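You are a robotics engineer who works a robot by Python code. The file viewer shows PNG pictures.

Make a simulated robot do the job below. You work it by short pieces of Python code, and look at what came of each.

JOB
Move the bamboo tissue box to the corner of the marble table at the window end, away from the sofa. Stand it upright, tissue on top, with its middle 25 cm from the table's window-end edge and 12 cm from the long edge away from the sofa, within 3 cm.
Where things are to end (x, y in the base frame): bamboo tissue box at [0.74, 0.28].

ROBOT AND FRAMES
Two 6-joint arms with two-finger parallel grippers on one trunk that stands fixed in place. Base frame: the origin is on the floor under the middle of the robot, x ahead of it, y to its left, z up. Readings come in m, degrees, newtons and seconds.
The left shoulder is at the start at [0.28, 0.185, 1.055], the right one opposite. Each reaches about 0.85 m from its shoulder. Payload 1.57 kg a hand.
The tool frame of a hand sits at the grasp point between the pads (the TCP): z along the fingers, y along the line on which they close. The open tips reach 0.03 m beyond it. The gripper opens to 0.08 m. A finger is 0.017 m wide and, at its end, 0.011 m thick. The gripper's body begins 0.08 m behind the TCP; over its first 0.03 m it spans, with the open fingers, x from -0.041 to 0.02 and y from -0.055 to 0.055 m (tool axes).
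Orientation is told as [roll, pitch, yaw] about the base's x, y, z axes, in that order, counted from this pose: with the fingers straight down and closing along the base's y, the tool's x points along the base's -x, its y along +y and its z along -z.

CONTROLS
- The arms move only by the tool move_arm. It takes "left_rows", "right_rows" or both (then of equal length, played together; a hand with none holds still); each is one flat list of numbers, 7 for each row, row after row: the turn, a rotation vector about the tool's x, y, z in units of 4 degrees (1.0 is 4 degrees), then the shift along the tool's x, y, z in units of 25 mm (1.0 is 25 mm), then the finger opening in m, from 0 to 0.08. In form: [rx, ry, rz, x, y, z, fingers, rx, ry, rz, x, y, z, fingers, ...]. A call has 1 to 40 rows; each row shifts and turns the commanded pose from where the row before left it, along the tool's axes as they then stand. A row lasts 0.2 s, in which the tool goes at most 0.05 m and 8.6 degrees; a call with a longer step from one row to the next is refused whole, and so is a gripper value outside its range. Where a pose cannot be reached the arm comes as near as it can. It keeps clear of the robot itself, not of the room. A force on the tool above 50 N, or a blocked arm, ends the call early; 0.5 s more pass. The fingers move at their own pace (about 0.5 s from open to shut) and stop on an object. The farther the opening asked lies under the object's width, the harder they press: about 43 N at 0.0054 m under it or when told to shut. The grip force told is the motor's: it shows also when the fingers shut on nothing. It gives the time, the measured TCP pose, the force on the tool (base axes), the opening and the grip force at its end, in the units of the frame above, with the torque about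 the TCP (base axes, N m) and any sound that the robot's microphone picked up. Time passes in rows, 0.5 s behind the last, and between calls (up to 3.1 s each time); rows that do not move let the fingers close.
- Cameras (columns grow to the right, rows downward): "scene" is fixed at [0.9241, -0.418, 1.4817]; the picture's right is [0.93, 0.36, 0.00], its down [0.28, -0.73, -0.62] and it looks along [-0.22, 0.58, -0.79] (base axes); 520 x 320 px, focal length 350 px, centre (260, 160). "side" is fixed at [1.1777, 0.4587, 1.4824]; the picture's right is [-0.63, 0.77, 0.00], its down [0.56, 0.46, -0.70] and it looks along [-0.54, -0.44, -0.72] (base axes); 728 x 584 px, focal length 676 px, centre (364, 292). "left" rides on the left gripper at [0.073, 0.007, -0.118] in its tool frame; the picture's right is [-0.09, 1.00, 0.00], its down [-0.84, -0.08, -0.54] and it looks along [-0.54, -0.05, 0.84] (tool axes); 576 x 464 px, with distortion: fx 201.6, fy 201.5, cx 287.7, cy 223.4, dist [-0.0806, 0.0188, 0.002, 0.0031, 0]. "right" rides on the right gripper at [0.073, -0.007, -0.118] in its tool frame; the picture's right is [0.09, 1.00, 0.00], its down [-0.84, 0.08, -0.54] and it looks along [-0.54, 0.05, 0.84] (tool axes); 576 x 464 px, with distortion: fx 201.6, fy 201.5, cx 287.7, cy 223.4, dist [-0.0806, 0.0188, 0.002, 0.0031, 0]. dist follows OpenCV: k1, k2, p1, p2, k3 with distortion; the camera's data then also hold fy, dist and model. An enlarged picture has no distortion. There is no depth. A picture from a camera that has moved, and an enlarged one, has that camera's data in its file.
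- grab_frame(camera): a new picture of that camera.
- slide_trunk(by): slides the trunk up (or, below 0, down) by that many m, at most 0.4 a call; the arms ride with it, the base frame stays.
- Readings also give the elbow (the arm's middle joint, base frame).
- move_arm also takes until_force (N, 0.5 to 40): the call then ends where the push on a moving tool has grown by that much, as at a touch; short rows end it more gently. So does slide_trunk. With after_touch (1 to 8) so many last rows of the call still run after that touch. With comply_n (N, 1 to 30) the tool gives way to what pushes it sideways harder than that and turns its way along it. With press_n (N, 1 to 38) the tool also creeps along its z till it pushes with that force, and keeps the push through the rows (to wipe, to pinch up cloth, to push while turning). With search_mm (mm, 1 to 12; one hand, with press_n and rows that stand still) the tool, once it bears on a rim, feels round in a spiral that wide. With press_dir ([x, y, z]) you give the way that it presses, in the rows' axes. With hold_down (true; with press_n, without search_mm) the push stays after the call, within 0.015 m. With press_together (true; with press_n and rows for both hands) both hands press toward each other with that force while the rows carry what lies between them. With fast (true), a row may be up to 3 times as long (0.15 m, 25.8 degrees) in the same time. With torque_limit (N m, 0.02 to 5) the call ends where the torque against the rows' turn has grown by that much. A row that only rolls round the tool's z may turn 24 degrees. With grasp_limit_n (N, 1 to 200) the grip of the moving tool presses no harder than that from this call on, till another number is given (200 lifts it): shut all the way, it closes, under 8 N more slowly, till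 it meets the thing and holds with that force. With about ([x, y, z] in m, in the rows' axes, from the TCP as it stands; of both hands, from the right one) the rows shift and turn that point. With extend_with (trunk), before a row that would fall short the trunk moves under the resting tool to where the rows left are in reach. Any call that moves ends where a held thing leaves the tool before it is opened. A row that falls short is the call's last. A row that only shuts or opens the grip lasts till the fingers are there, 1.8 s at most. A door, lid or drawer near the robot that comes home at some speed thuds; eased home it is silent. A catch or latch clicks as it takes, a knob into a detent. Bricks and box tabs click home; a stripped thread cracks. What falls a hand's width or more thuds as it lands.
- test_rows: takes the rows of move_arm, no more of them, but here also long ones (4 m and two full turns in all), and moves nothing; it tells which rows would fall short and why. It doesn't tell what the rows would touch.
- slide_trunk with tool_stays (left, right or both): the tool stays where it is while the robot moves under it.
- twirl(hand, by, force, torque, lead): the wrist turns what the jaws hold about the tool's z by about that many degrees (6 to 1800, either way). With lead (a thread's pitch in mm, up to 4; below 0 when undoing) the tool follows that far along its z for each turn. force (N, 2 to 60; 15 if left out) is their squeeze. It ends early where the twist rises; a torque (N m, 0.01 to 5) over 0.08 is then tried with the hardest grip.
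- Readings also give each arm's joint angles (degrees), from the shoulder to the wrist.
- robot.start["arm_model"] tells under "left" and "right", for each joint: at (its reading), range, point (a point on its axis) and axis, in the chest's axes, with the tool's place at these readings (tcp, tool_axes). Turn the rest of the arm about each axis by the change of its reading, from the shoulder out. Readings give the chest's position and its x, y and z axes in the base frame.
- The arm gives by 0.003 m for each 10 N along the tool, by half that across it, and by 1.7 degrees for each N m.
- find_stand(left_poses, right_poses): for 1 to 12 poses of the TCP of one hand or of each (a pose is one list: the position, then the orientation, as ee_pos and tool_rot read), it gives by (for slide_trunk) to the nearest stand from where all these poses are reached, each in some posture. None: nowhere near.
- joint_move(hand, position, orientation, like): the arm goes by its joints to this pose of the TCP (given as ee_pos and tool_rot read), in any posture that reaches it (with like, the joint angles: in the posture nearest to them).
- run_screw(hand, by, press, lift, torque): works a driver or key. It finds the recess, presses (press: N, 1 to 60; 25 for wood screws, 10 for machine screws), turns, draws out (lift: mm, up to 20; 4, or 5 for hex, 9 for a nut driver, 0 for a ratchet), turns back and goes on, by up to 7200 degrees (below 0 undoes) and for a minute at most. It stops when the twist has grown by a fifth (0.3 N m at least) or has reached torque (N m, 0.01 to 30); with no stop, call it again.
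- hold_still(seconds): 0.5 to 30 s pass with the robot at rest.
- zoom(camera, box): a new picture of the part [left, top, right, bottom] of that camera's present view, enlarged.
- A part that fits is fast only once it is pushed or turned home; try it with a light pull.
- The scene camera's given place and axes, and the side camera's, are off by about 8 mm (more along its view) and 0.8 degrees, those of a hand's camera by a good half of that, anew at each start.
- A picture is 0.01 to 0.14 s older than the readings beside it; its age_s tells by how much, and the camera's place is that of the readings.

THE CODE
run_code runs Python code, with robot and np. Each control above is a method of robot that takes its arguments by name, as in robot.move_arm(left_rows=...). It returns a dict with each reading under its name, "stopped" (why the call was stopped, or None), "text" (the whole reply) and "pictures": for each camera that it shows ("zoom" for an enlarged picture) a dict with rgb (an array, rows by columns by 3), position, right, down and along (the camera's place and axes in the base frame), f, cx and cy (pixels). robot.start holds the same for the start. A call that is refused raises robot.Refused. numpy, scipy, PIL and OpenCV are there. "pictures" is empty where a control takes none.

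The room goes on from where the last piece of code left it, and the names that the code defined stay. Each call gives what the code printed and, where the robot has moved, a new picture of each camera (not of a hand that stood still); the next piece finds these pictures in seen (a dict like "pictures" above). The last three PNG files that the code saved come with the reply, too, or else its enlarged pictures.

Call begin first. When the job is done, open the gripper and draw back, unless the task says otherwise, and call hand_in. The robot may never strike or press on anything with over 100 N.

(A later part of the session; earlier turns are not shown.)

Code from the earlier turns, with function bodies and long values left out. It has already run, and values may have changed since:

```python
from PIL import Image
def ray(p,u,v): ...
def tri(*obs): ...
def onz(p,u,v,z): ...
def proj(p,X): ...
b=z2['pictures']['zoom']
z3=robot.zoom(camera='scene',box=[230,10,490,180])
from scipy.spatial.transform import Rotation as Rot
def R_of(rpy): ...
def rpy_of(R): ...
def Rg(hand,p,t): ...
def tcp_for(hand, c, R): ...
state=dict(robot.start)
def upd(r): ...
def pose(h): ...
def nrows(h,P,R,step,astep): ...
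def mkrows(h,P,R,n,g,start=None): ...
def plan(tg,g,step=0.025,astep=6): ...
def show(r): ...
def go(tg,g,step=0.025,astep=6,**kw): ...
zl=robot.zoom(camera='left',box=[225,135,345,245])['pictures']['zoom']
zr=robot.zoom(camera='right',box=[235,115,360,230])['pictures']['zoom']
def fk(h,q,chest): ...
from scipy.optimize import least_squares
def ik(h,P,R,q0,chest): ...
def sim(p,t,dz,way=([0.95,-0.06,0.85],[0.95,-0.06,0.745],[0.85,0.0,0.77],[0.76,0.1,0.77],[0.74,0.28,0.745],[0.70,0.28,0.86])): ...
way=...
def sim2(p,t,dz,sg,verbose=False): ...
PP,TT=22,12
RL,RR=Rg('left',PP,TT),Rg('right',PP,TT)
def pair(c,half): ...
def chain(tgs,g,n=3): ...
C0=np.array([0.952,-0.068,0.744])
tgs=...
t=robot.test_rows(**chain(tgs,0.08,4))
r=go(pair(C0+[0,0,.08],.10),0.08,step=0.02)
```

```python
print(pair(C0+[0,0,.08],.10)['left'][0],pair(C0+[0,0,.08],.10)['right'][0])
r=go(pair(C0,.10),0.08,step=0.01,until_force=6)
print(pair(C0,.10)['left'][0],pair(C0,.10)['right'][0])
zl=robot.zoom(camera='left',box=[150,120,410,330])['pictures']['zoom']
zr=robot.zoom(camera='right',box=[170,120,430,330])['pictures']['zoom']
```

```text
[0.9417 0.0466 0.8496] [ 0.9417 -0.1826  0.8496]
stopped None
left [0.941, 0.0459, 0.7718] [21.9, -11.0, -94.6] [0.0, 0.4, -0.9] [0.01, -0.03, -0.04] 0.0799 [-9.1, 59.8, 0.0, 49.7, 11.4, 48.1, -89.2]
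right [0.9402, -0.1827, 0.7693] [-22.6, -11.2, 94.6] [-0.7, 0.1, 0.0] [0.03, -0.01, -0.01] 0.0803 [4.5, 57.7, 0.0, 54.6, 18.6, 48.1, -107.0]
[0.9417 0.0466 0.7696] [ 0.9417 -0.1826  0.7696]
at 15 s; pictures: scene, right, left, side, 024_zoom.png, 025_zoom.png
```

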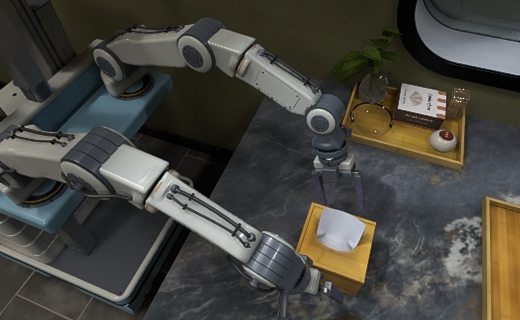

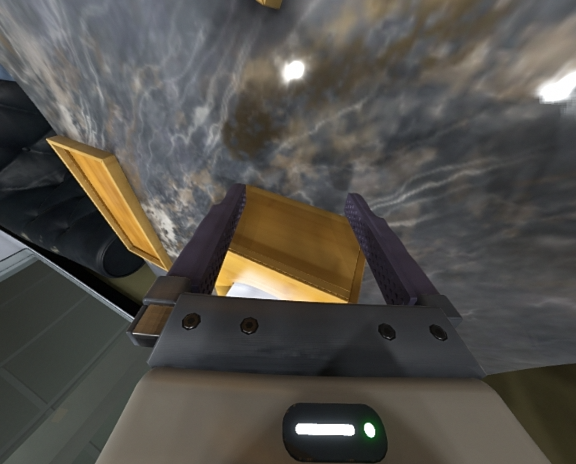

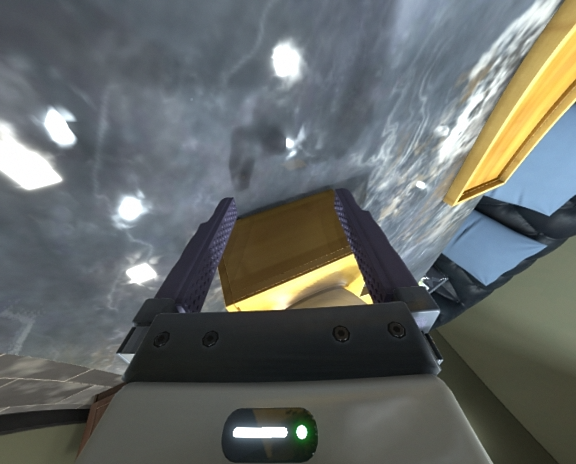

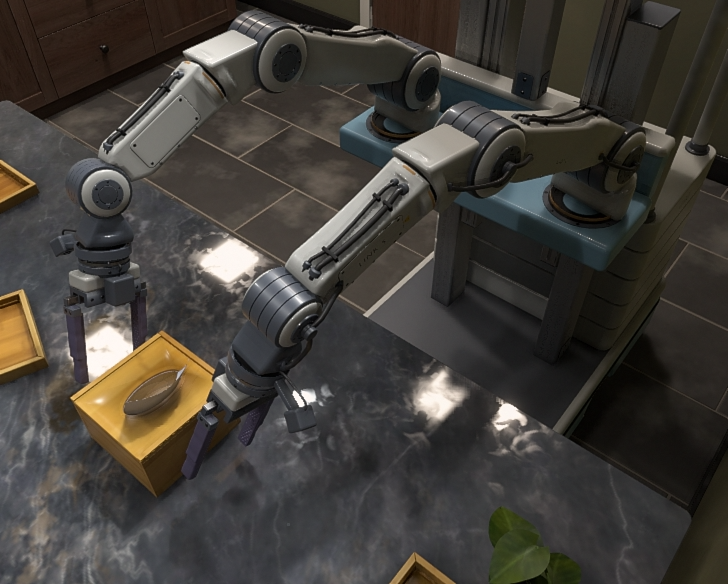

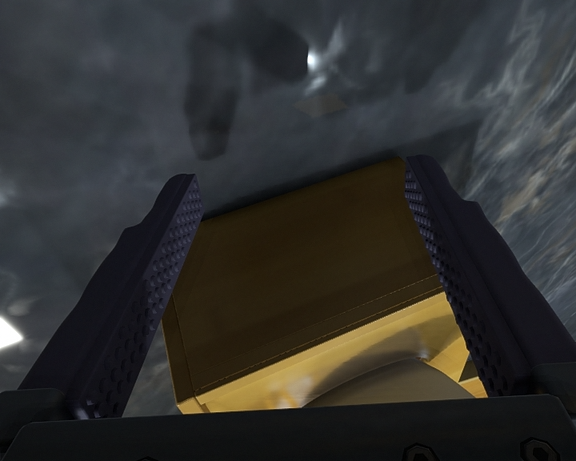

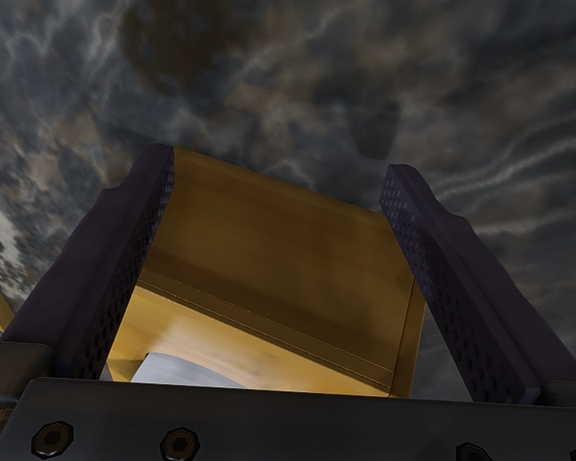

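```python
print('L bottom edge',onz(zl,205,219,.70),onz(zl,395,158,.70),'top A',onz(zl,176,403,.787),onz(zl,440,290,.787))
print('R bottom edge',onz(zr,178,147,.70),onz(zr,380,213,.70),'top',onz(zr,140,280,.787),onz(zr,385,395,.787))
from PIL import ImageDraw
for cam in ('side','scene'):
    p=seen[cam];im=Image.fromarray(p['rgb']);k=4
    box=(40,300,300,510) if cam=='side' else (270,150,400,320)
    k=4 if cam=='side' else 5
    im=im.crop(box).resize(((box[2]-box[0])*k,(box[3]-box[1])*k),Image.LANCZOS);d=ImageDraw.Draw(im)
    for h in ('left','right'):
        P,R=pose(h)
        for s in (-1,1):
            pts=[(proj(p,P+R@np.array([x,s*y,.03]))-box[:2])*k for x,y in ((-.0085,.04),(.0085,.04),(.0085,.051),(-.0085,.051),(-.0085,.04))]
            d.line([tuple(q) for q in pts],fill='red')
    for z in (.70,.787):
        pts=[(proj(p,[x,y,z])-box[:2])*k for x,y in ((.881,-.138),(1.023,-.138),(1.023,.002),(.881,.002),(.881,-.138))]
        d.line([tuple(q) for q in pts],fill='cyan')
    im.save(cam+'_ov.png')
```

```text
L bottom edge [0.9107 0.0003 0.7   ] [ 1.021  -0.0013  0.7   ] top A [ 0.8803 -0.003   0.787 ] [ 0.9902 -0.002   0.787 ]
R bottom edge [ 1.0154 -0.1463  0.7   ] [ 0.904  -0.1475  0.7   ] top [ 0.979  -0.1511  0.787 ] [ 0.8837 -0.1448  0.787 ]
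at 15 s; pictures: side_ov.png, scene_ov.png
```

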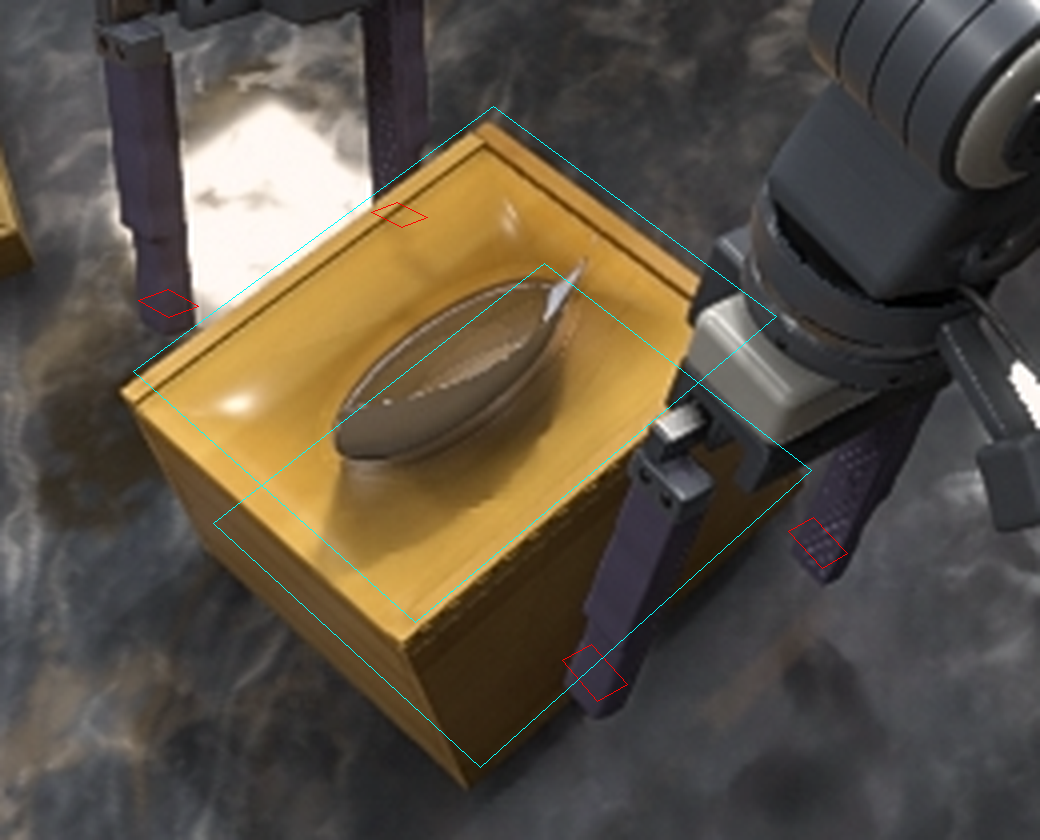

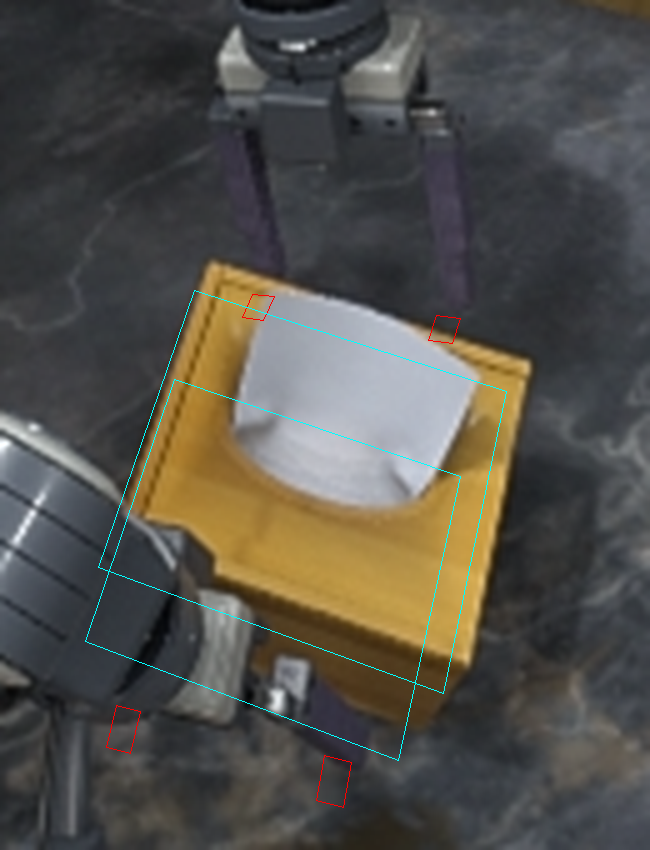

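```python
C0=np.array([0.953,-0.070,0.744])
r=go(pair(C0,.075),0.08,step=0.004,until_force=3)
def about_mid():
    PL,_=pose('left');PR,Rr=pose('right')
    return [float(v) for v in Rr.T@((PL-PR)/2)]
still=[0,0,0,0,0,0,0.08]*10
r=upd(robot.move_arm(left_rows=still,right_rows=still,press_n=14,press_together=True,about=about_mid()))
print(r['text'])
```

```text
stopped None
left [0.943, 0.0197, 0.7673] [22.7, -11.3, -94.1] [-0.6, -0.1, 0.2] [0.01, -0.02, 0.0] 0.0799 [-11.6, 61.2, 0.0, 47.8, 10.1, 47.4, -85.6]
right [0.9428, -0.1598, 0.7696] [-22.1, -11.0, 94.5] [0.6, -0.6, 0.0] [-0.01, 0.01, 0.05] 0.0803 [2.1, 58.3, 0.0, 53.3, 17.0, 48.5, -103.6]
t: 19.1
left_ee_pos: [0.9439, 0.014, 0.7687]
left_tool_rot: [22.4, -10.2, -93.9]
left_wrist_force: [0.2, 13.3, -1.0]
left_mean force: [0.19, 11.85, -0.11]
left_torque: [0.43, 0.03, -0.02]
left_grip_width: 0.0799
left_grip_force: 0.1
left_joint angles: [-12.5, 61.8, 0.0, 46.4, 8.0, 48.2, -83.5]
left_elbow: [0.5776, 0.1198, 1.0305]
right_ee_pos: [0.9427, -0.1534, 0.7698]
right_tool_rot: [-22.1, -10.0, 94.2]
right_wrist_force: [0.2, -14.0, -0.2]
right_mean force: [0.19, -12.18, -0.04]
right_torque: [-0.38, 0.0, -0.1]
right_grip_width: 0.0803
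right_grip_force: 0.0
right_joint angles: [1.1, 58.1, 0.0, 53.5, 15.3, 47.9, -101.6]
right_elbow: [0.5802, -0.1907, 1.0476]
left joints allow a turn about the tool's z of: [80.0, -250.0]
right joints allow a turn about the tool's z of: [270.0, -70.0]
trunk travel left (down, up): [-0.5, 0.49]
chest position: [0.2789, -0.001, 0.9052]
chest axes: [[1.0, 0.0, -0.0001], [0.0, 1.0, 0.0], [0.0001, 0.0, 1.0]]
at 19 s; pictures: scene, right, left, side
```

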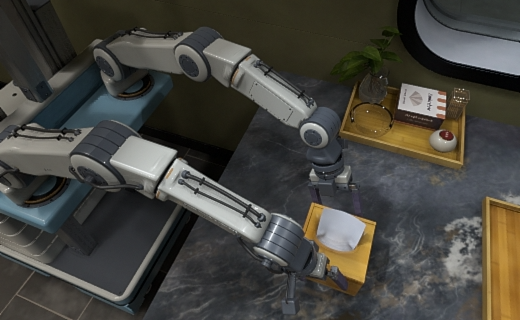

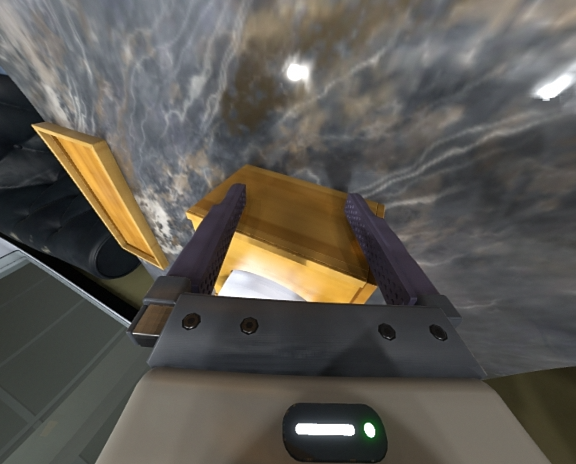

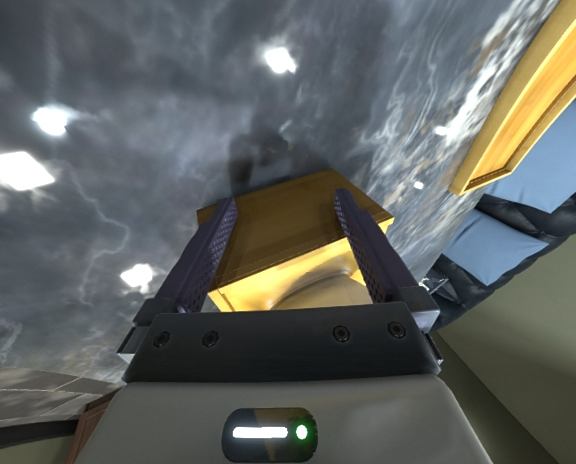

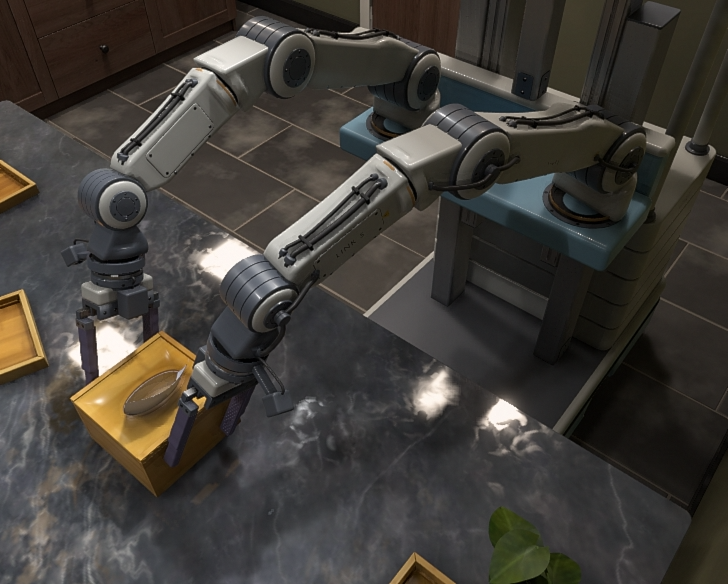

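```python
def carry(d,n,press=16,dl=(0,0,0),tail=3,**kw):
    rows={}
    w=np.ones(n)
    if n>=8: w[0]=w[-1]=.35;w[1]=w[-2]=.7
    w/=w.sum()
    for h,R in (('left',RL),('right',RR)):
        v=R.T@(np.array(d,float)+(np.array(dl) if h=='left' else 0))/0.025;l=[]
        for wi in w: l+=[0,0,0]+[float(x) for x in v*wi]+[0.08]
        rows[h+'_rows']=l+[0,0,0,0,0,0,0.08]*tail
    r=upd(robot.move_arm(**rows,press_n=press,press_together=True,about=about_mid(),**kw));show(r)
    print('mean',r.get('left_mean force'),r.get('right_mean force'),[l for l in r['text'].split('\n') if 'sound' in l or 'heard' in l])
    print('mid',(pose('left')[0]+pose('right')[0])/2,'diff',pose('left')[0]-pose('right')[0])
    return r
r=carry([0,0,0.02],8)
```

```text
stopped None
left [0.942, 0.014, 0.7858] [22.5, -9.9, -93.8] [0.5, 16.1, -0.1] [0.47, 0.0, 0.02] 0.0799 [-12.6, 60.6, 0.0, 44.8, 7.4, 50.9, -82.7]
right [0.9428, -0.1551, 0.7879] [-22.0, -9.8, 94.2] [0.2, -15.7, -0.7] [-0.44, -0.01, -0.11] 0.0803 [1.0, 56.8, 0.0, 52.2, 14.4, 50.4, -100.5]
mean [-0.08, 16.09, -0.35] [0.26, -16.04, -0.26] []
mid [ 0.9424 -0.0705  0.7869] diff [-0.0008  0.1691 -0.0021]
at 22 s; pictures: scene, right, left, side
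```

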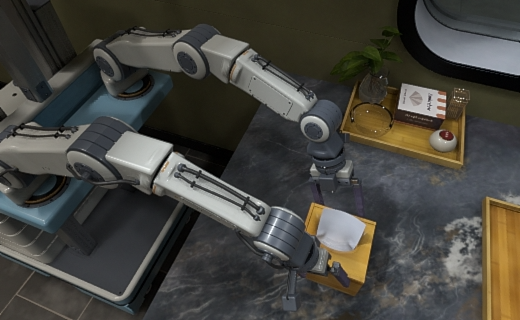

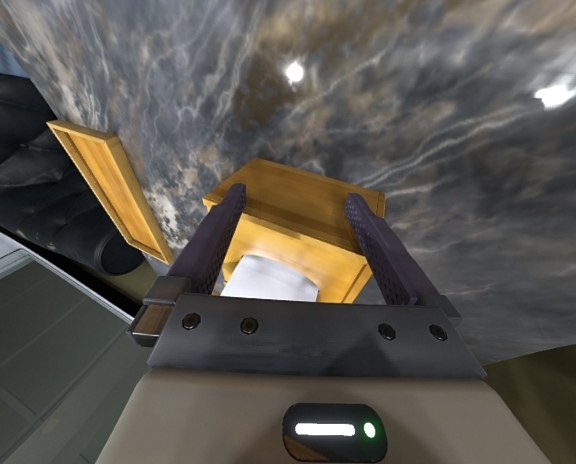

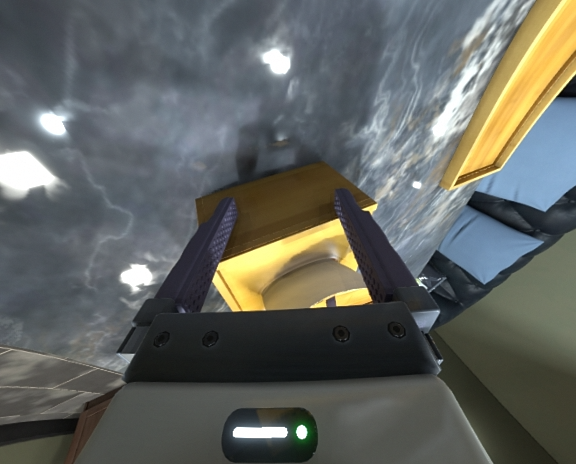

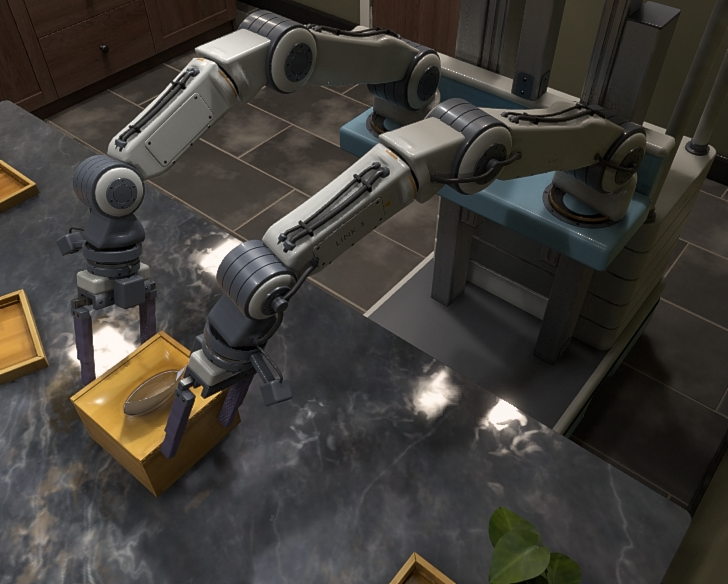

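```python
print(r['text'])
def shift(dL,dR,n,tail=0,**kw):
    rows={}
    for h,R,d in (('left',RL,dL),('right',RR,dR)):
        if d is None: continue
        v=R.T@np.array(d,float)/0.025/n
        rows[h+'_rows']=([0,0,0]+[float(x) for x in v]+[0.08])*n+[0,0,0,0,0,0,0.08]*tail
    r=upd(robot.move_arm(**rows,**kw));show(r);return r
r=shift([0,0,-.006],[0,0,-.006],3,until_force=2)
r=shift([0,0,-.006],[0,0,-.006],3,until_force=5)
r=upd(robot.hold_still(seconds=1));print(r['left_mean force'],r['right_mean force'])
```

```text
t: 21.6
left_ee_pos: [0.942, 0.014, 0.7858]
left_tool_rot: [22.5, -9.9, -93.8]
left_wrist_force: [0.5, 16.1, -0.1]
left_mean force: [-0.08, 16.09, -0.35]
left_torque: [0.47, 0.0, 0.02]
left_grip_width: 0.0799
left_grip_force: 0.0
left_joint angles: [-12.6, 60.6, 0.0, 44.8, 7.4, 50.9, -82.7]
left_elbow: [0.5753, 0.1225, 1.0351]
right_ee_pos: [0.9428, -0.1551, 0.7879]
right_tool_rot: [-22.0, -9.8, 94.2]
right_wrist_force: [0.2, -15.7, -0.7]
right_mean force: [0.26, -16.04, -0.26]
right_torque: [-0.44, -0.01, -0.11]
right_grip_width: 0.0803
right_grip_force: 0.1
right_joint angles: [1.0, 56.8, 0.0, 52.2, 14.4, 50.4, -100.5]
right_elbow: [0.5747, -0.1892, 1.0549]
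left joints allow a turn about the tool's z of: [90.0, -250.0]
right joints allow a turn about the tool's z of: [270.0, -70.0]
trunk travel left (down, up): [-0.5, 0.49]
chest position: [0.2789, -0.001, 0.9052]
chest axes: [[1.0, 0.0, -0.0002], [0.0, 1.0, 0.0], [0.0002, 0.0, 1.0]]
stopped None
left [0.9455, 0.0136, 0.783] [22.7, -10.1, -93.9] [1.1, 14.2, -0.9] [0.39, -0.03, 0.03] 0.0799 [-12.5, 61.0, 0.0, 45.2, 7.7, 50.1, -83.1]
right [0.9441, -0.155, 0.7835] [-22.1, -9.9, 94.2] [-0.7, -16.3, -0.1] [-0.46, -0.03, -0.08] 0.0803 [1.0, 57.1, 0.0, 52.6, 14.6, 49.7, -100.7]
stopped None
left [0.9443, 0.0138, 0.7771] [22.4, -10.2, -93.9] [-0.1, 13.4, 0.9] [0.4, 0.03, 0.05] 0.0799 [-12.5, 61.5, 0.0, 45.3, 7.8, 49.6, -83.2]
right [0.943, -0.154, 0.7783] [-22.1, -10.0, 94.2] [0.4, -15.4, 0.6] [-0.41, -0.02, -0.06] 0.0803 [1.1, 57.6, 0.0, 52.8, 14.9, 49.1, -101.1]
[-0.12, 14.38, 0.6] [0.28, -14.7, 0.42]
at 25 s; pictures: scene, right, left, side
```

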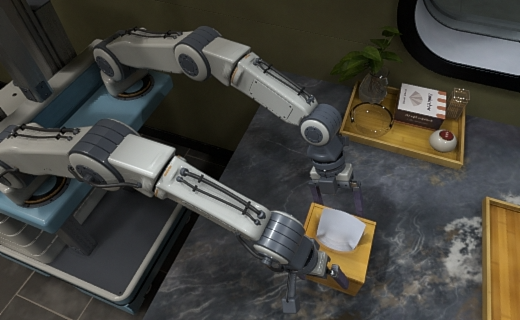

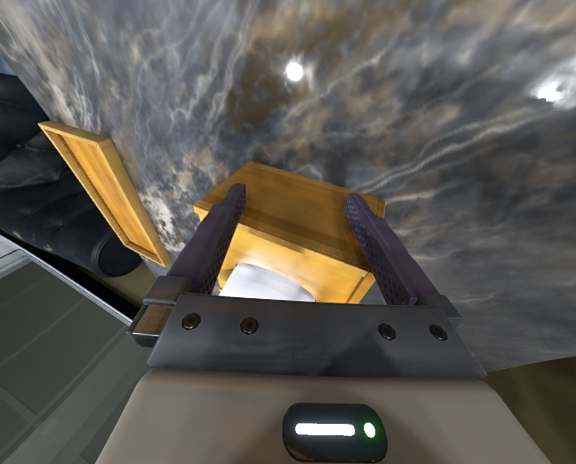

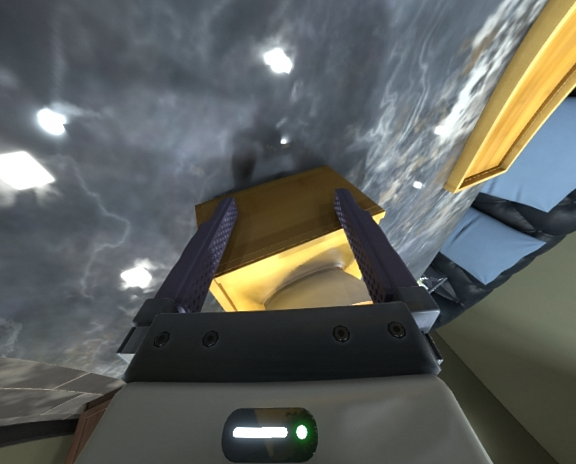

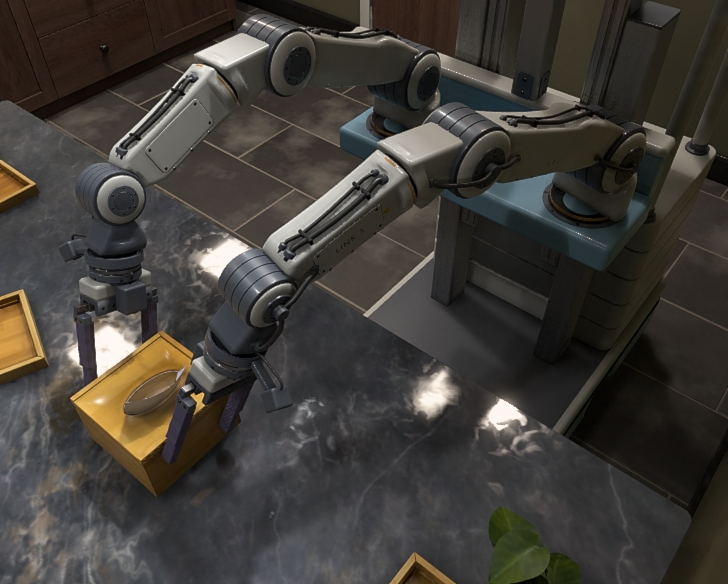

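```python
def Rz(a): return Rot.from_euler('z',a,degrees=True).as_matrix()
def cage(C,th,half,pL=22,pR=22,t=12):
    out={}
    for h,s,p in (('left',1,pL),('right',-1,pR)):
        R=Rz(th)@Rg(h,p,t);hf=half[h] if isinstance(half,dict) else half
        out[h]=(tcp_for(h,np.array(C,float)+Rz(th)@[0,s*hf,0],R),R)
    return out
def path(C,th0,th1,Lr,L,n):
    C=np.array(C,float);out=[];ds=L/n
    for i in range(n):
        f=lambda s: th0+(th1-th0)*min(1,s/Lr)
        a=np.radians(f((i+.5)*ds));C=C+ds*np.array([-np.sin(a),np.cos(a),0]);out.append((C,f((i+1)*ds)))
    return out
sol=least_squares(lambda x: path(C0,20,x[0],.15,x[1],40)[-1][0][:2]-[.74,.28],[33,.41]).x;print(sol)
pts=[(C0,0),(C0,10),(C0,20)]+path(C0,20,sol[0],.15,sol[1],8);pts+=[(pts[-1][0],15),(pts[-1][0],0)]
chs=np.array(state['chest position'])
for pR in (22,28,34):
  for h in ('left','right'):
    if h=='left' and pR!=22: continue
    q=state[h+'_joint angles'];print(h,pR)
    for C,th in pts:
        P,R=cage(C,th,.07,22,pR)[h];q,e=ik(h,P,R,q,chs);print('  ',C[:2],round(th),np.round(q),round(e,3))
```

```text
[33.8445  0.4108]
left 22
   [ 0.953 -0.07 ] 0 [-12.  62.   0.  46.  10.  49. -85.] 0.0
   [ 0.953 -0.07 ] 10 [-14.  57.   0.  56.   3.  42. -70.] 0.0
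   [ 0.953 -0.07 ] 20 [-17.  54.   0.  61.  -5.  40. -53.] 0.0
   [ 0.9335 -0.0225] 25 [-14.  47.   0.  75.  -7.  33. -49.] 0.0
   [0.9101 0.0232] 29 [-11.  42.   0.  87. -10.  27. -44.] 0.0
   [0.883  0.0668] 34 [ -7.  36.   0.  98. -13.  22. -40.] 0.0
   [0.8544 0.1095] 34 [ -2.  32.   0. 106.  -9.  18. -48.] 0.0
   [0.8258 0.1521] 34 [  4.  28.   0. 113.  -1.  14. -61.] 0.0
   [0.7972 0.1947] 34 [ 11.  25.   0. 118.  13.  12. -81.] 0.0
   [0.7686 0.2374] 34 [  18.   23.    0.  122.   29.   12. -104.] 0.0
   [0.74 0.28] 34 [  26.   22.    0.  124.   42.   14. -124.] 0.0
   [0.74 0.28] 15 [  31.   28.    0.  114.   42.   26. -144.] 0.0
   [0.74 0.28] 0 [  32.   33.    0.  104.   38.   37. -154.] 0.0
right 22
   [ 0.953 -0.07 ] 0 [   2.   58.    0.   54.   17.   48. -103.] 0.0
   [ 0.953 -0.07 ] 10 [   3.   66.    0.   37.   19.   59. -113.] 0.0
   [ 0.953 -0.07 ] 20 [   4.   78.    0.   13.   21.   73. -119.] 0.029
   [ 0.9335 -0.0225] 25 [  -1.   78.    0.   13.   21.   74. -119.] 0.011
   [0.9101 0.0232] 29 [  -5.   83.    0.    2.   20.   81. -118.] 0.0
   [0.883  0.0668] 34 [  -9.   88.    0.  -10.   20.   87. -116.] 0.0
   [0.8544 0.1095] 34 [ -13.   95.    0.  -24.   19.   93. -109.] 0.0
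   [0.8258 0.1521] 34 [ -18.   98.    0.  -33.   18.   96. -103.] 0.0
   [0.7972 0.1947] 34 [-23. 101.   0. -38.  16.  97. -98.] 0.0
   [0.7686 0.2374] 34 [-28. 102.   0. -41.  14.  98. -93.] 0.0
   [0.74 0.28] 34 [-34. 102.   0. -42.  12.  97. -89.] 0.0
   [0.74 0.28] 15 [-38. 108.   0. -55.   3. 102. -68.] 0.0
   [0.74 0.28] 0 [-42. 110.   0. -60.  -6. 105. -53.] 0.0
right 28
   [ 0.953 -0.07 ] 0 [   2.   54.    0.   65.   22.   36. -110.] 0.0
   [ 0.953 -0.07 ] 10 [   3.   59.    0.   53.   26.   46. -121.] 0.0
   [ 0.953 -0.07 ] 20 [   4.   69.    0.   33.   26.   59. -127.] 0.0
   [ 0.9335 -0.0225] 25 [   0.   66.    0.   40.   27.   57. -130.] 0.0
   [0.9101 0.0232] 29 [  -4.   63.    0.   46.   29.   54. -132.] 0.0
   [0.883  0.0668] 34 [  -8.   60.    0.   52.   30.   52. -134.] 0.0
   [0.8544 0.1095] 34 [ -12.   55.    0.   62.   31.   45. -133.] 0.0
   [0.8258 0.1521] 34 [ -17.   52.    0.   69.   31.   40. -130.] 0.0
   [0.7972 0.1947] 34 [ -23.   49.    0.   74.   30.   35. -126.] 0.0
   [0.7686 0.2374] 34 [ -28.   48.    0.   76.   28.   32. -120.] 0.0
   [0.74 0.28] 34 [ -34.   48.    0.   77.   25.   30. -112.] 0.0
   [0.74 0.28] 15 [-39.  42.   0.  88.   1.  19. -70.] 0.0
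   [0.74 0.28] 0 [-44.  41.   0.  92. -28.  21. -25.] 0.0
right 34
   [ 0.953 -0.07 ] 0 [   2.   51.    0.   74.   32.   25. -121.] 0.0
   [ 0.953 -0.07 ] 10 [   4.   56.    0.   64.   35.   35. -132.] 0.0
   [ 0.953 -0.07 ] 20 [   5.   63.    0.   49.   35.   47. -139.] 0.0
   [ 0.9335 -0.0225] 25 [   1.   61.    0.   54.   37.   46. -141.] 0.0
   [0.9101 0.0232] 29 [  -3.   59.    0.   58.   38.   45. -144.] 0.0
   [0.883  0.0668] 34 [  -7.   56.    0.   62.   40.   43. -146.] 0.0
   [0.8544 0.1095] 34 [ -12.   52.    0.   71.   42.   37. -146.] 0.0
   [0.8258 0.1521] 34 [ -17.   49.    0.   77.   43.   32. -144.] 0.0
   [0.7972 0.1947] 34 [ -22.   47.    0.   82.   44.   27. -141.] 0.0
   [0.7686 0.2374] 34 [ -28.   46.    0.   84.   42.   23. -135.] 0.0
   [0.74 0.28] 34 [ -34.   45.    0.   85.   38.   20. -127.] 0.0
   [0.74 0.28] 15 [-40.  41.   0.  94. -15.   9. -54.] 0.0
   [0.74 0.28] 0 [-46.  40.   0.  96. -54.  18.   1.] 0.0
at 25 s; pictures: none, as the robot has not moved
```

```python
r=shift([0,.007,0],[0,-.007,0],3)
r=go(cage(C0,0,.074,22,30),0.08,step=0.004,astep=1.5,until_force=6)
def follow(tgs,**kw):
    r=upd(robot.move_arm(**chain(tgs,0.08,1),**kw));show(r);return r
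tgs=[cage(C0,0,h_,22,30) for h_ in (.0725,.0712)]+[cage(C0,a,.0712,22,30) for a in np.linspace(0,20,17)[1:]]
print(robot.test_rows(**chain(tgs,0.08,1))['text'])
r=follow(tgs,until_force=12)
print(tgs[-1]['left'][0],rpy_of(tgs[-1]['left'][1]),tgs[-1]['right'][0],rpy_of(tgs[-1]['right'][1]))
```

```text
stopped None
left [0.9435, 0.0136, 0.776] [22.5, -10.8, -94.3] [0.3, 3.4, -0.5] [0.13, 0.01, -0.07] 0.0799 [-12.2, 60.9, 0.0, 46.7, 9.1, 48.7, -84.4]
right [0.943, -0.1542, 0.7759] [-22.0, -10.8, 94.6] [-0.2, -2.0, -0.2] [-0.04, 0.02, 0.03] 0.0803 [1.5, 57.9, 0.0, 52.5, 16.2, 49.5, -102.3]
stopped None
left [0.9427, 0.0183, 0.7698] [22.8, -11.6, -94.5] [-0.8, -0.6, 0.8] [-0.01, 0.01, -0.01] 0.0799 [-11.5, 60.7, 0.0, 48.6, 10.8, 47.1, -86.4]
right [0.9395, -0.1592, 0.7695] [-30.4, -10.8, 95.9] [-0.4, -0.8, 0.2] [-0.01, 0.0, -0.01] 0.0803 [2.3, 52.4, 0.0, 68.3, 25.8, 32.5, -113.9]
every row is in reach
stopped None
left [0.9142, 0.0068, 0.7692] [22.1, -10.6, -74.6] [-0.1, 2.0, -0.2] [0.06, 0.01, -0.06] 0.0799 [-16.7, 54.6, 0.0, 60.8, -4.8, 40.4, -52.9]
right [0.9686, -0.1553, 0.7666] [-30.5, -10.2, 116.2] [0.7, -1.9, -0.6] [-0.01, 0.0, -0.05] 0.0803 [4.9, 66.0, 0.0, 40.6, 28.9, 54.3, -131.4]
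[0.914  0.007  0.7696] [ 22.4432 -11.1146 -74.5526] [ 0.9694 -0.1553  0.7679] [-30.5512 -10.3731 116.0665]
at 32 s; pictures: scene, right, left, side
```

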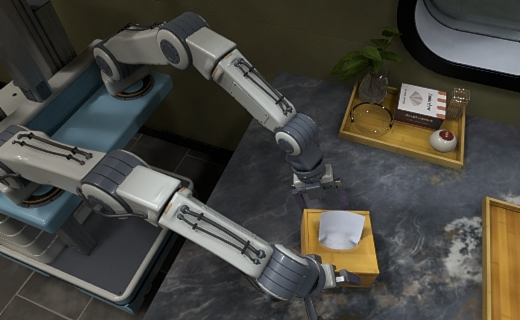

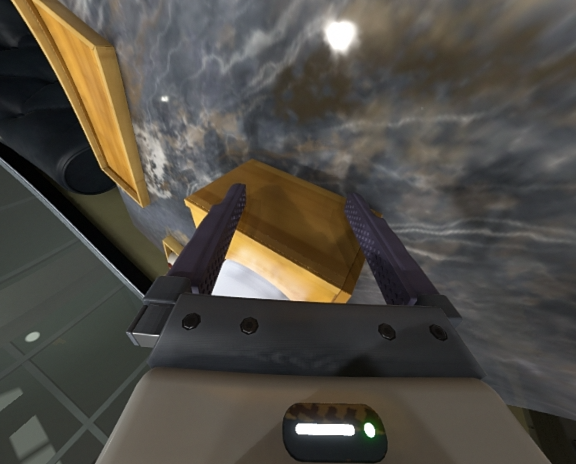

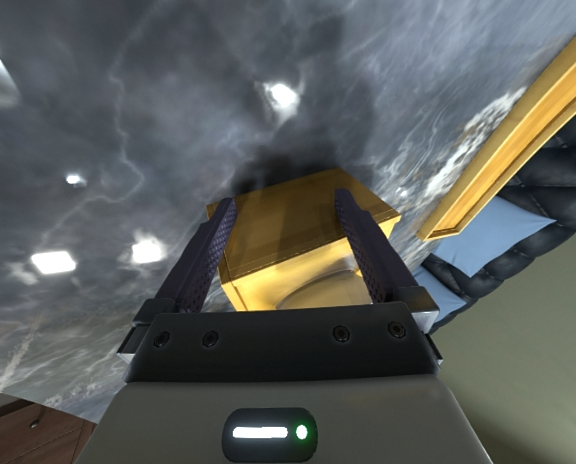

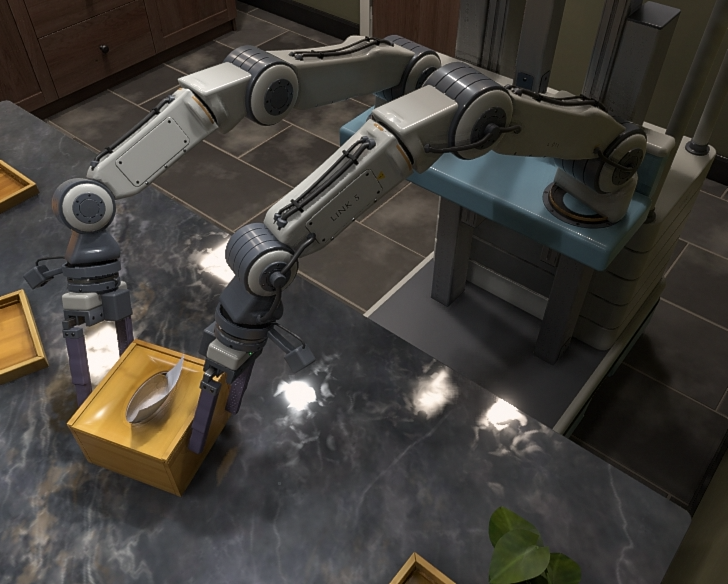

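```python
full=path(C0,20,sol[0],.15,sol[1],60)
tgs=[cage(C,a,.0715,22,30) for C,a in full[:22]]
print(robot.test_rows(**chain(tgs,0.08,1))['text'])
r=follow(tgs,until_force=14)
print(full[21])
print(tgs[-1]['left'][0],rpy_of(tgs[-1]['left'][1]),tgs[-1]['right'][0],rpy_of(tgs[-1]['right'][1]))
```

```text
every row is in reach
stopped None
left [0.8278, 0.1291, 0.7703] [22.8, -11.5, -60.8] [0.7, -0.5, 0.9] [-0.02, 0.0, 0.01] 0.0799 [-7.8, 36.1, 0.0, 98.0, -13.4, 21.5, -39.3]
right [0.923, -0.0139, 0.7677] [-30.9, -10.2, 130.0] [0.5, -3.0, 1.7] [0.07, -0.07, -0.07] 0.0803 [-7.0, 58.9, 0.0, 55.2, 32.9, 48.5, -138.6]
(array([0.8849, 0.0639, 0.744 ]), np.float64(33.84446088485011))
[0.8284 0.1296 0.7696] [ 22.4432 -11.1146 -60.7081] [ 0.9214 -0.0152  0.7679] [-30.5512 -10.3731 129.911 ]
at 39 s; pictures: scene, right, left, side
```

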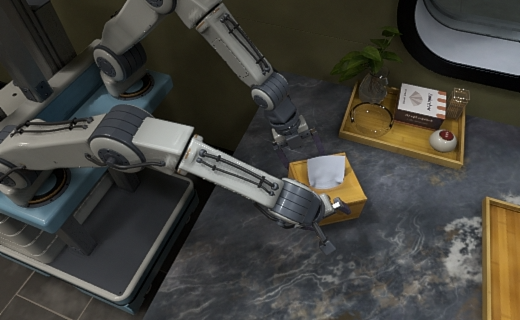

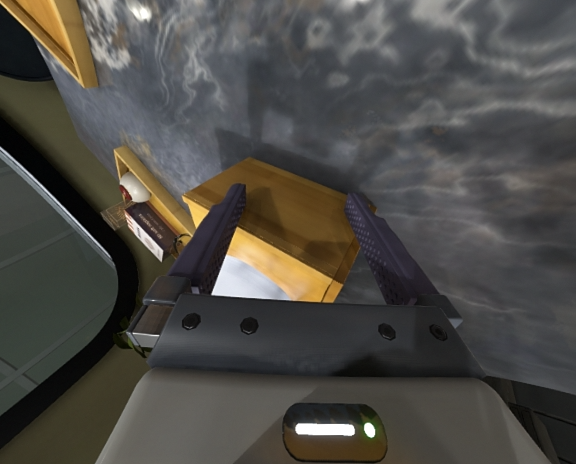

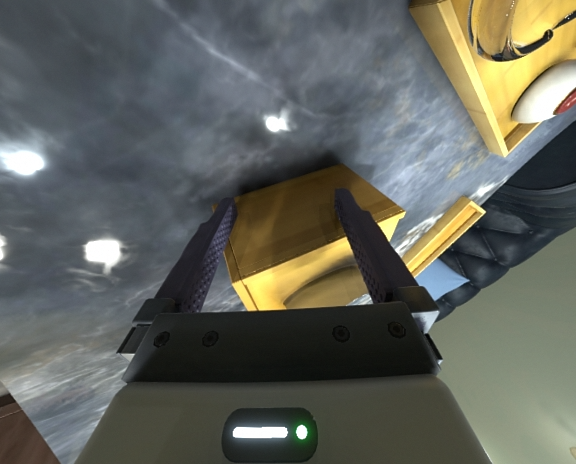

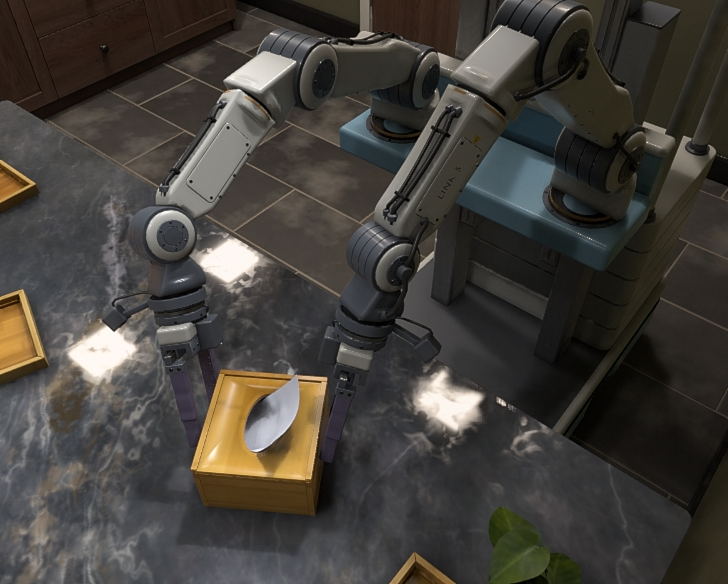

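```python
def boxpose(p,pts,z=.787):
    X=np.array([onz(p,u,v,z) for u,v in pts]) # A,B,C,D
    d=(X[1]-X[0])+(X[2]-X[3]);return X.mean(0),np.degrees(np.arctan2(d[1],d[0])),X
c0,a0,X0=boxpose(b,[(590,212),(327,448),(117,258),(384,60)]);print(c0,a0)
offs=np.array([.953,-.070,.787])-c0;print(offs)
c1,a1,X1=boxpose(seen['side'],[(327,377),(314,482),(192,472),(220,370)]);print(c1+offs,a1,X1)
print('in cage',Rz(-full[21][1])@(c1+offs-full[21][0]))
print(np.round(seen['right']['position'],3))
print('right cam C corner',Rz(-full[21][1])@(onz(seen['right'],183,196,.787)-full[21][0]),Rz(-full[21][1])@(onz(seen['right'],250,157,.70)-full[21][0]))
print('left cam B corner',Rz(-full[21][1])@(onz(seen['left'],406,212,.787)-full[21][0]),Rz(-full[21][1])@(onz(seen['left'],341,164,.70)-full[21][0]))
```

```text
[ 0.9584 -0.0637  0.787 ] 0.9725609865876261
[-0.0054 -0.0063  0.    ]
[0.8971 0.0703 0.787 ] 35.529994892532365 [[ 0.8035  0.0911  0.787 ]
 [ 0.9226  0.177   0.787 ]
 [ 1.0014  0.0612  0.787 ]
 [ 0.8824 -0.0229  0.787 ]]
in cage [ 0.0137 -0.0015  0.043 ]
[ 0.939 -0.119  0.858]
right cam C corner [ 0.0753 -0.0779  0.043 ] [ 0.0762 -0.078  -0.044 ]
left cam B corner [0.0875 0.0639 0.043 ] [ 0.0816  0.068  -0.044 ]
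at 39 s; pictures: none, as the robot has not moved
```

```python
C1=full[21][0]+Rz(full[21][1])@[0.010,0,0];TG=np.array([.74,.28,.744])
d=TG-C1;th=np.degrees(np.arctan2(-d[0],d[1]));print(C1,th,np.linalg.norm(d))
u=d/np.linalg.norm(d)
tgs=[cage(full[21][0]+(C1-full[21][0])*f,full[21][1],.0735,22,30) for f in (.33,.67,1)]
tgs+=[cage(C1+u*s,th+.7,.0715,22-3*s/.15,30-2*s/.15) for s in np.linspace(0,.15,21)]
print(robot.test_rows(**chain(tgs,0.08,1))['text'])
r=follow(tgs,until_force=14)
C2=C1+u*.15;th2=th+.7;print(C2,th2)
print(tgs[-1]['left'][0],rpy_of(tgs[-1]['left'][1]),tgs[-1]['right'][0],rpy_of(tgs[-1]['right'][1]))
```

```text
[0.8932 0.0695 0.744 ] 36.04851654761233 0.26035128365202026
every row is in reach
stopped None
left [0.7483, 0.2553, 0.7695] [19.2, -11.0, -57.2] [0.9, 0.7, -0.3] [-0.03, -0.05, 0.01] 0.0799 [9.4, 26.7, 0.0, 114.4, 6.9, 17.2, -71.0]
right [0.8446, 0.112, 0.768] [-28.4, -10.7, 132.7] [0.4, -0.4, -0.5] [-0.01, -0.02, 0.0] 0.0803 [-21.2, 51.5, 0.0, 69.4, 30.9, 39.5, -129.5]
[0.8049 0.1908 0.744 ] 36.74851654761233
[0.7463 0.2544 0.7701] [ 19.3931 -11.3373 -57.2101] [0.846  0.1141 0.7683] [-28.528  -10.5781 132.4472]
at 46 s; pictures: scene, right, left, side
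```

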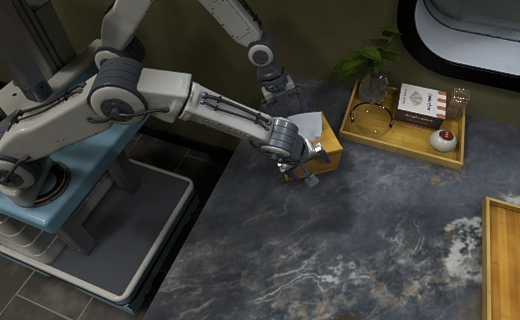

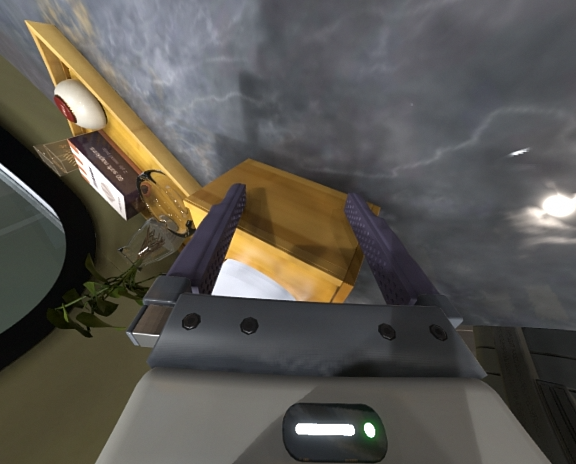

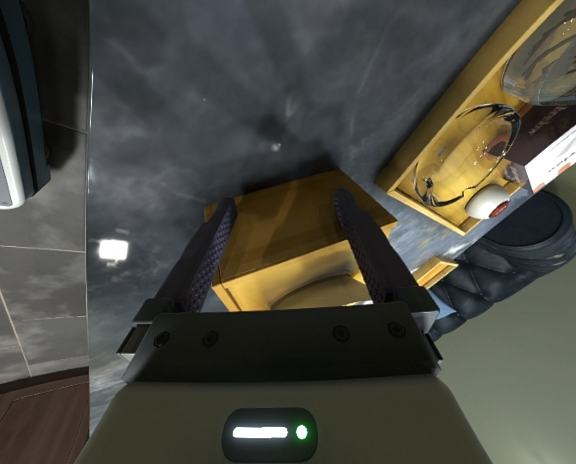

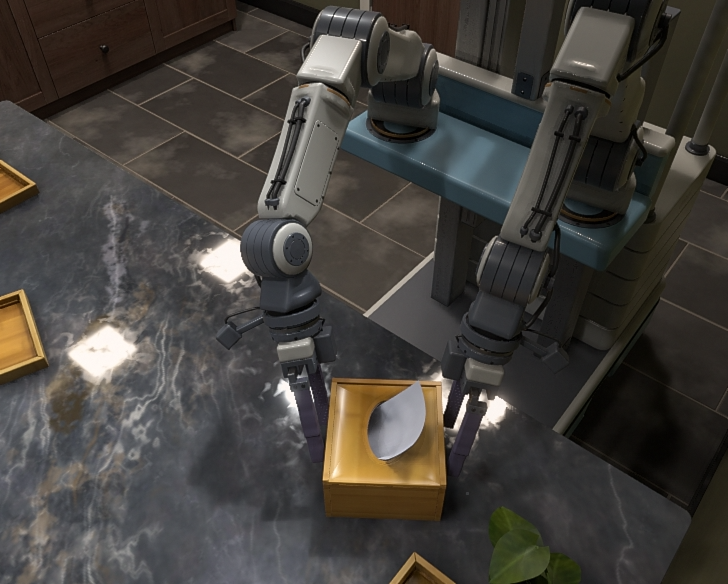

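```python
c2,a2,X2=boxpose(seen['side'],[(442,381),(446,486),(323,483),(331,379)]);print(c2+offs,a2)
e=Rz(-th2)@(c2+offs-C2);print('in cage',e)
eR=Rz(-th2)@(onz(seen['right'],184,201,.787)-C2);eL=Rz(-th2)@(onz(seen['left'],398,223,.787)-C2);print(eR,eL)
ex=((eR[0]+eL[0])/2-.0715+e[0])/2;print(ex)
print('table edge',onz(seen['left'],88,250,.70),onz(seen['left'],90,80,.70),onz(seen['right'],480,327,.70))
C2b=C2+Rz(th2)@[ex,0,0]
d=TG-C2b;th=np.degrees(np.arctan2(-d[0],d[1]));L=np.linalg.norm(d);u=d/L;print(th,L)
assert abs(th-th2)<6
tgs=[cage(C2b+u*s,th2+(th+.5-th2)*min(1,s/.02),.0715,19,28-3*s/L) for s in np.linspace(0,L+.001,19)]
print(robot.test_rows(**chain(tgs,0.08,1))['text'])
r=follow(tgs,until_force=14);th3=th+.5
```

```text
[0.8116 0.1901 0.787 ] 37.1071892251884
in cage [ 0.0049 -0.0046  0.043 ]
[ 0.0688 -0.0784  0.043 ] [0.0791 0.0597 0.043 ]
0.00368332498927237
table edge [0.6238 0.1275 0.7   ] [0.6228 0.2727 0.7   ] [0.6274 0.0715 0.7   ]
37.9608723171874 0.11036775458024872
every row is in reach
stopped None
left [0.6794, 0.3429, 0.7699] [19.0, -11.5, -55.5] [0.0, 0.2, -0.1] [-0.02, -0.05, 0.01] 0.0799 [25.7, 21.5, 0.0, 123.8, 30.0, 15.9, -106.8]
right [0.7836, 0.2066, 0.7705] [-25.6, -10.7, 133.5] [1.3, -1.3, 0.4] [-0.06, -0.02, 0.04] 0.0803 [-32.9, 50.8, 0.0, 69.4, 23.4, 38.0, -113.9]
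at 51 s; pictures: scene, right, left, side
```

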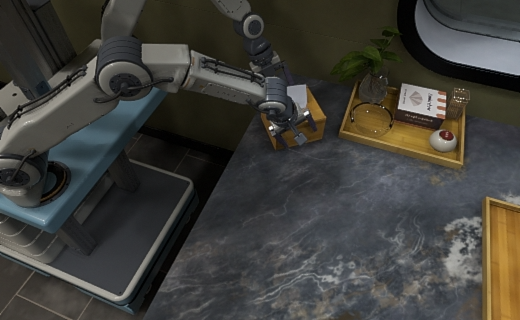

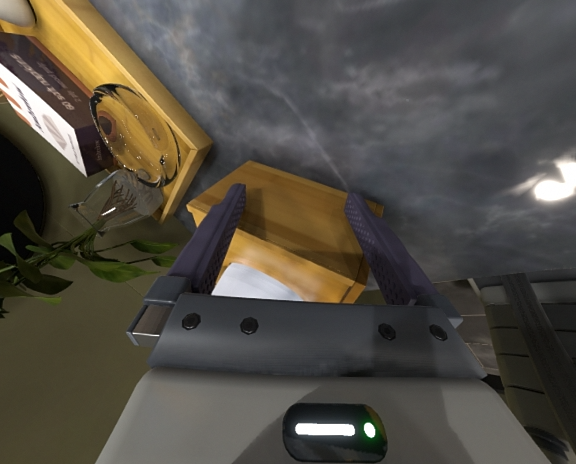

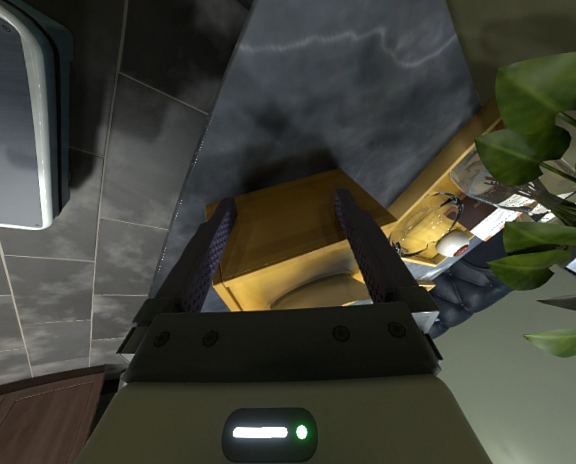

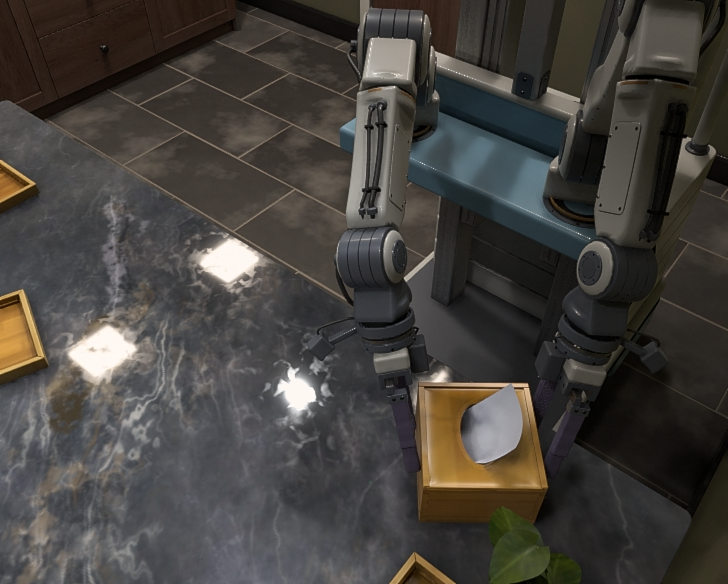

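```python
c3,a3,X3=boxpose(seen['side'],[(529,384),(548,489),(422,487),(418,383)]);print(c3+offs,a3,'in cage',Rz(-th3)@(c3+offs-TG))
print(tri((seen['right'],97,271),(seen['left'],475,140)))
sc=z3['pictures']['zoom']
for px in [(220,134),(205,120),(222,96)]:
    for pl in [(475,140),(497,70),(487,262),(524,337),(504,228)]:
        X,e=tri((sc,*px),(seen['left'],*pl))
        if e[0]<.012: print(px,pl,X,round(e[0],3))
print('wall/table end',onz(seen['left'],447,5,.70),onz(seen['left'],478,100,.70))
zz=robot.zoom(camera='right',box=[0,160,240,350]);zz=robot.zoom(camera='scene',box=[230,0,410,160])
```

```text
[0.745  0.2791 0.787 ] 37.98697953334908 in cage [ 0.0033 -0.0038  0.043 ]
(array([0.85  , 0.4692, 0.8014]), [np.float64(0.052973160340342856), np.float64(0.05297316034034293)])
(220, 134) (497, 70) [0.8328 0.5391 0.7222] 0.006
(220, 134) (487, 262) [0.8467 0.3956 0.8368] 0.005
(220, 134) (524, 337) [0.8516 0.3608 0.8803] 0.008
(220, 134) (504, 228) [0.845  0.423  0.8208] 0.0
(205, 120) (487, 262) [0.8188 0.3999 0.8452] 0.01
(205, 120) (524, 337) [0.8251 0.3687 0.8835] 0.001
(205, 120) (504, 228) [0.8168 0.4243 0.8313] 0.007
wall/table end [0.7469 0.5279 0.7   ] [0.8713 0.5252 0.7   ]
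at 51 s; pictures: 050_zoom.png, 051_zoom.png
```

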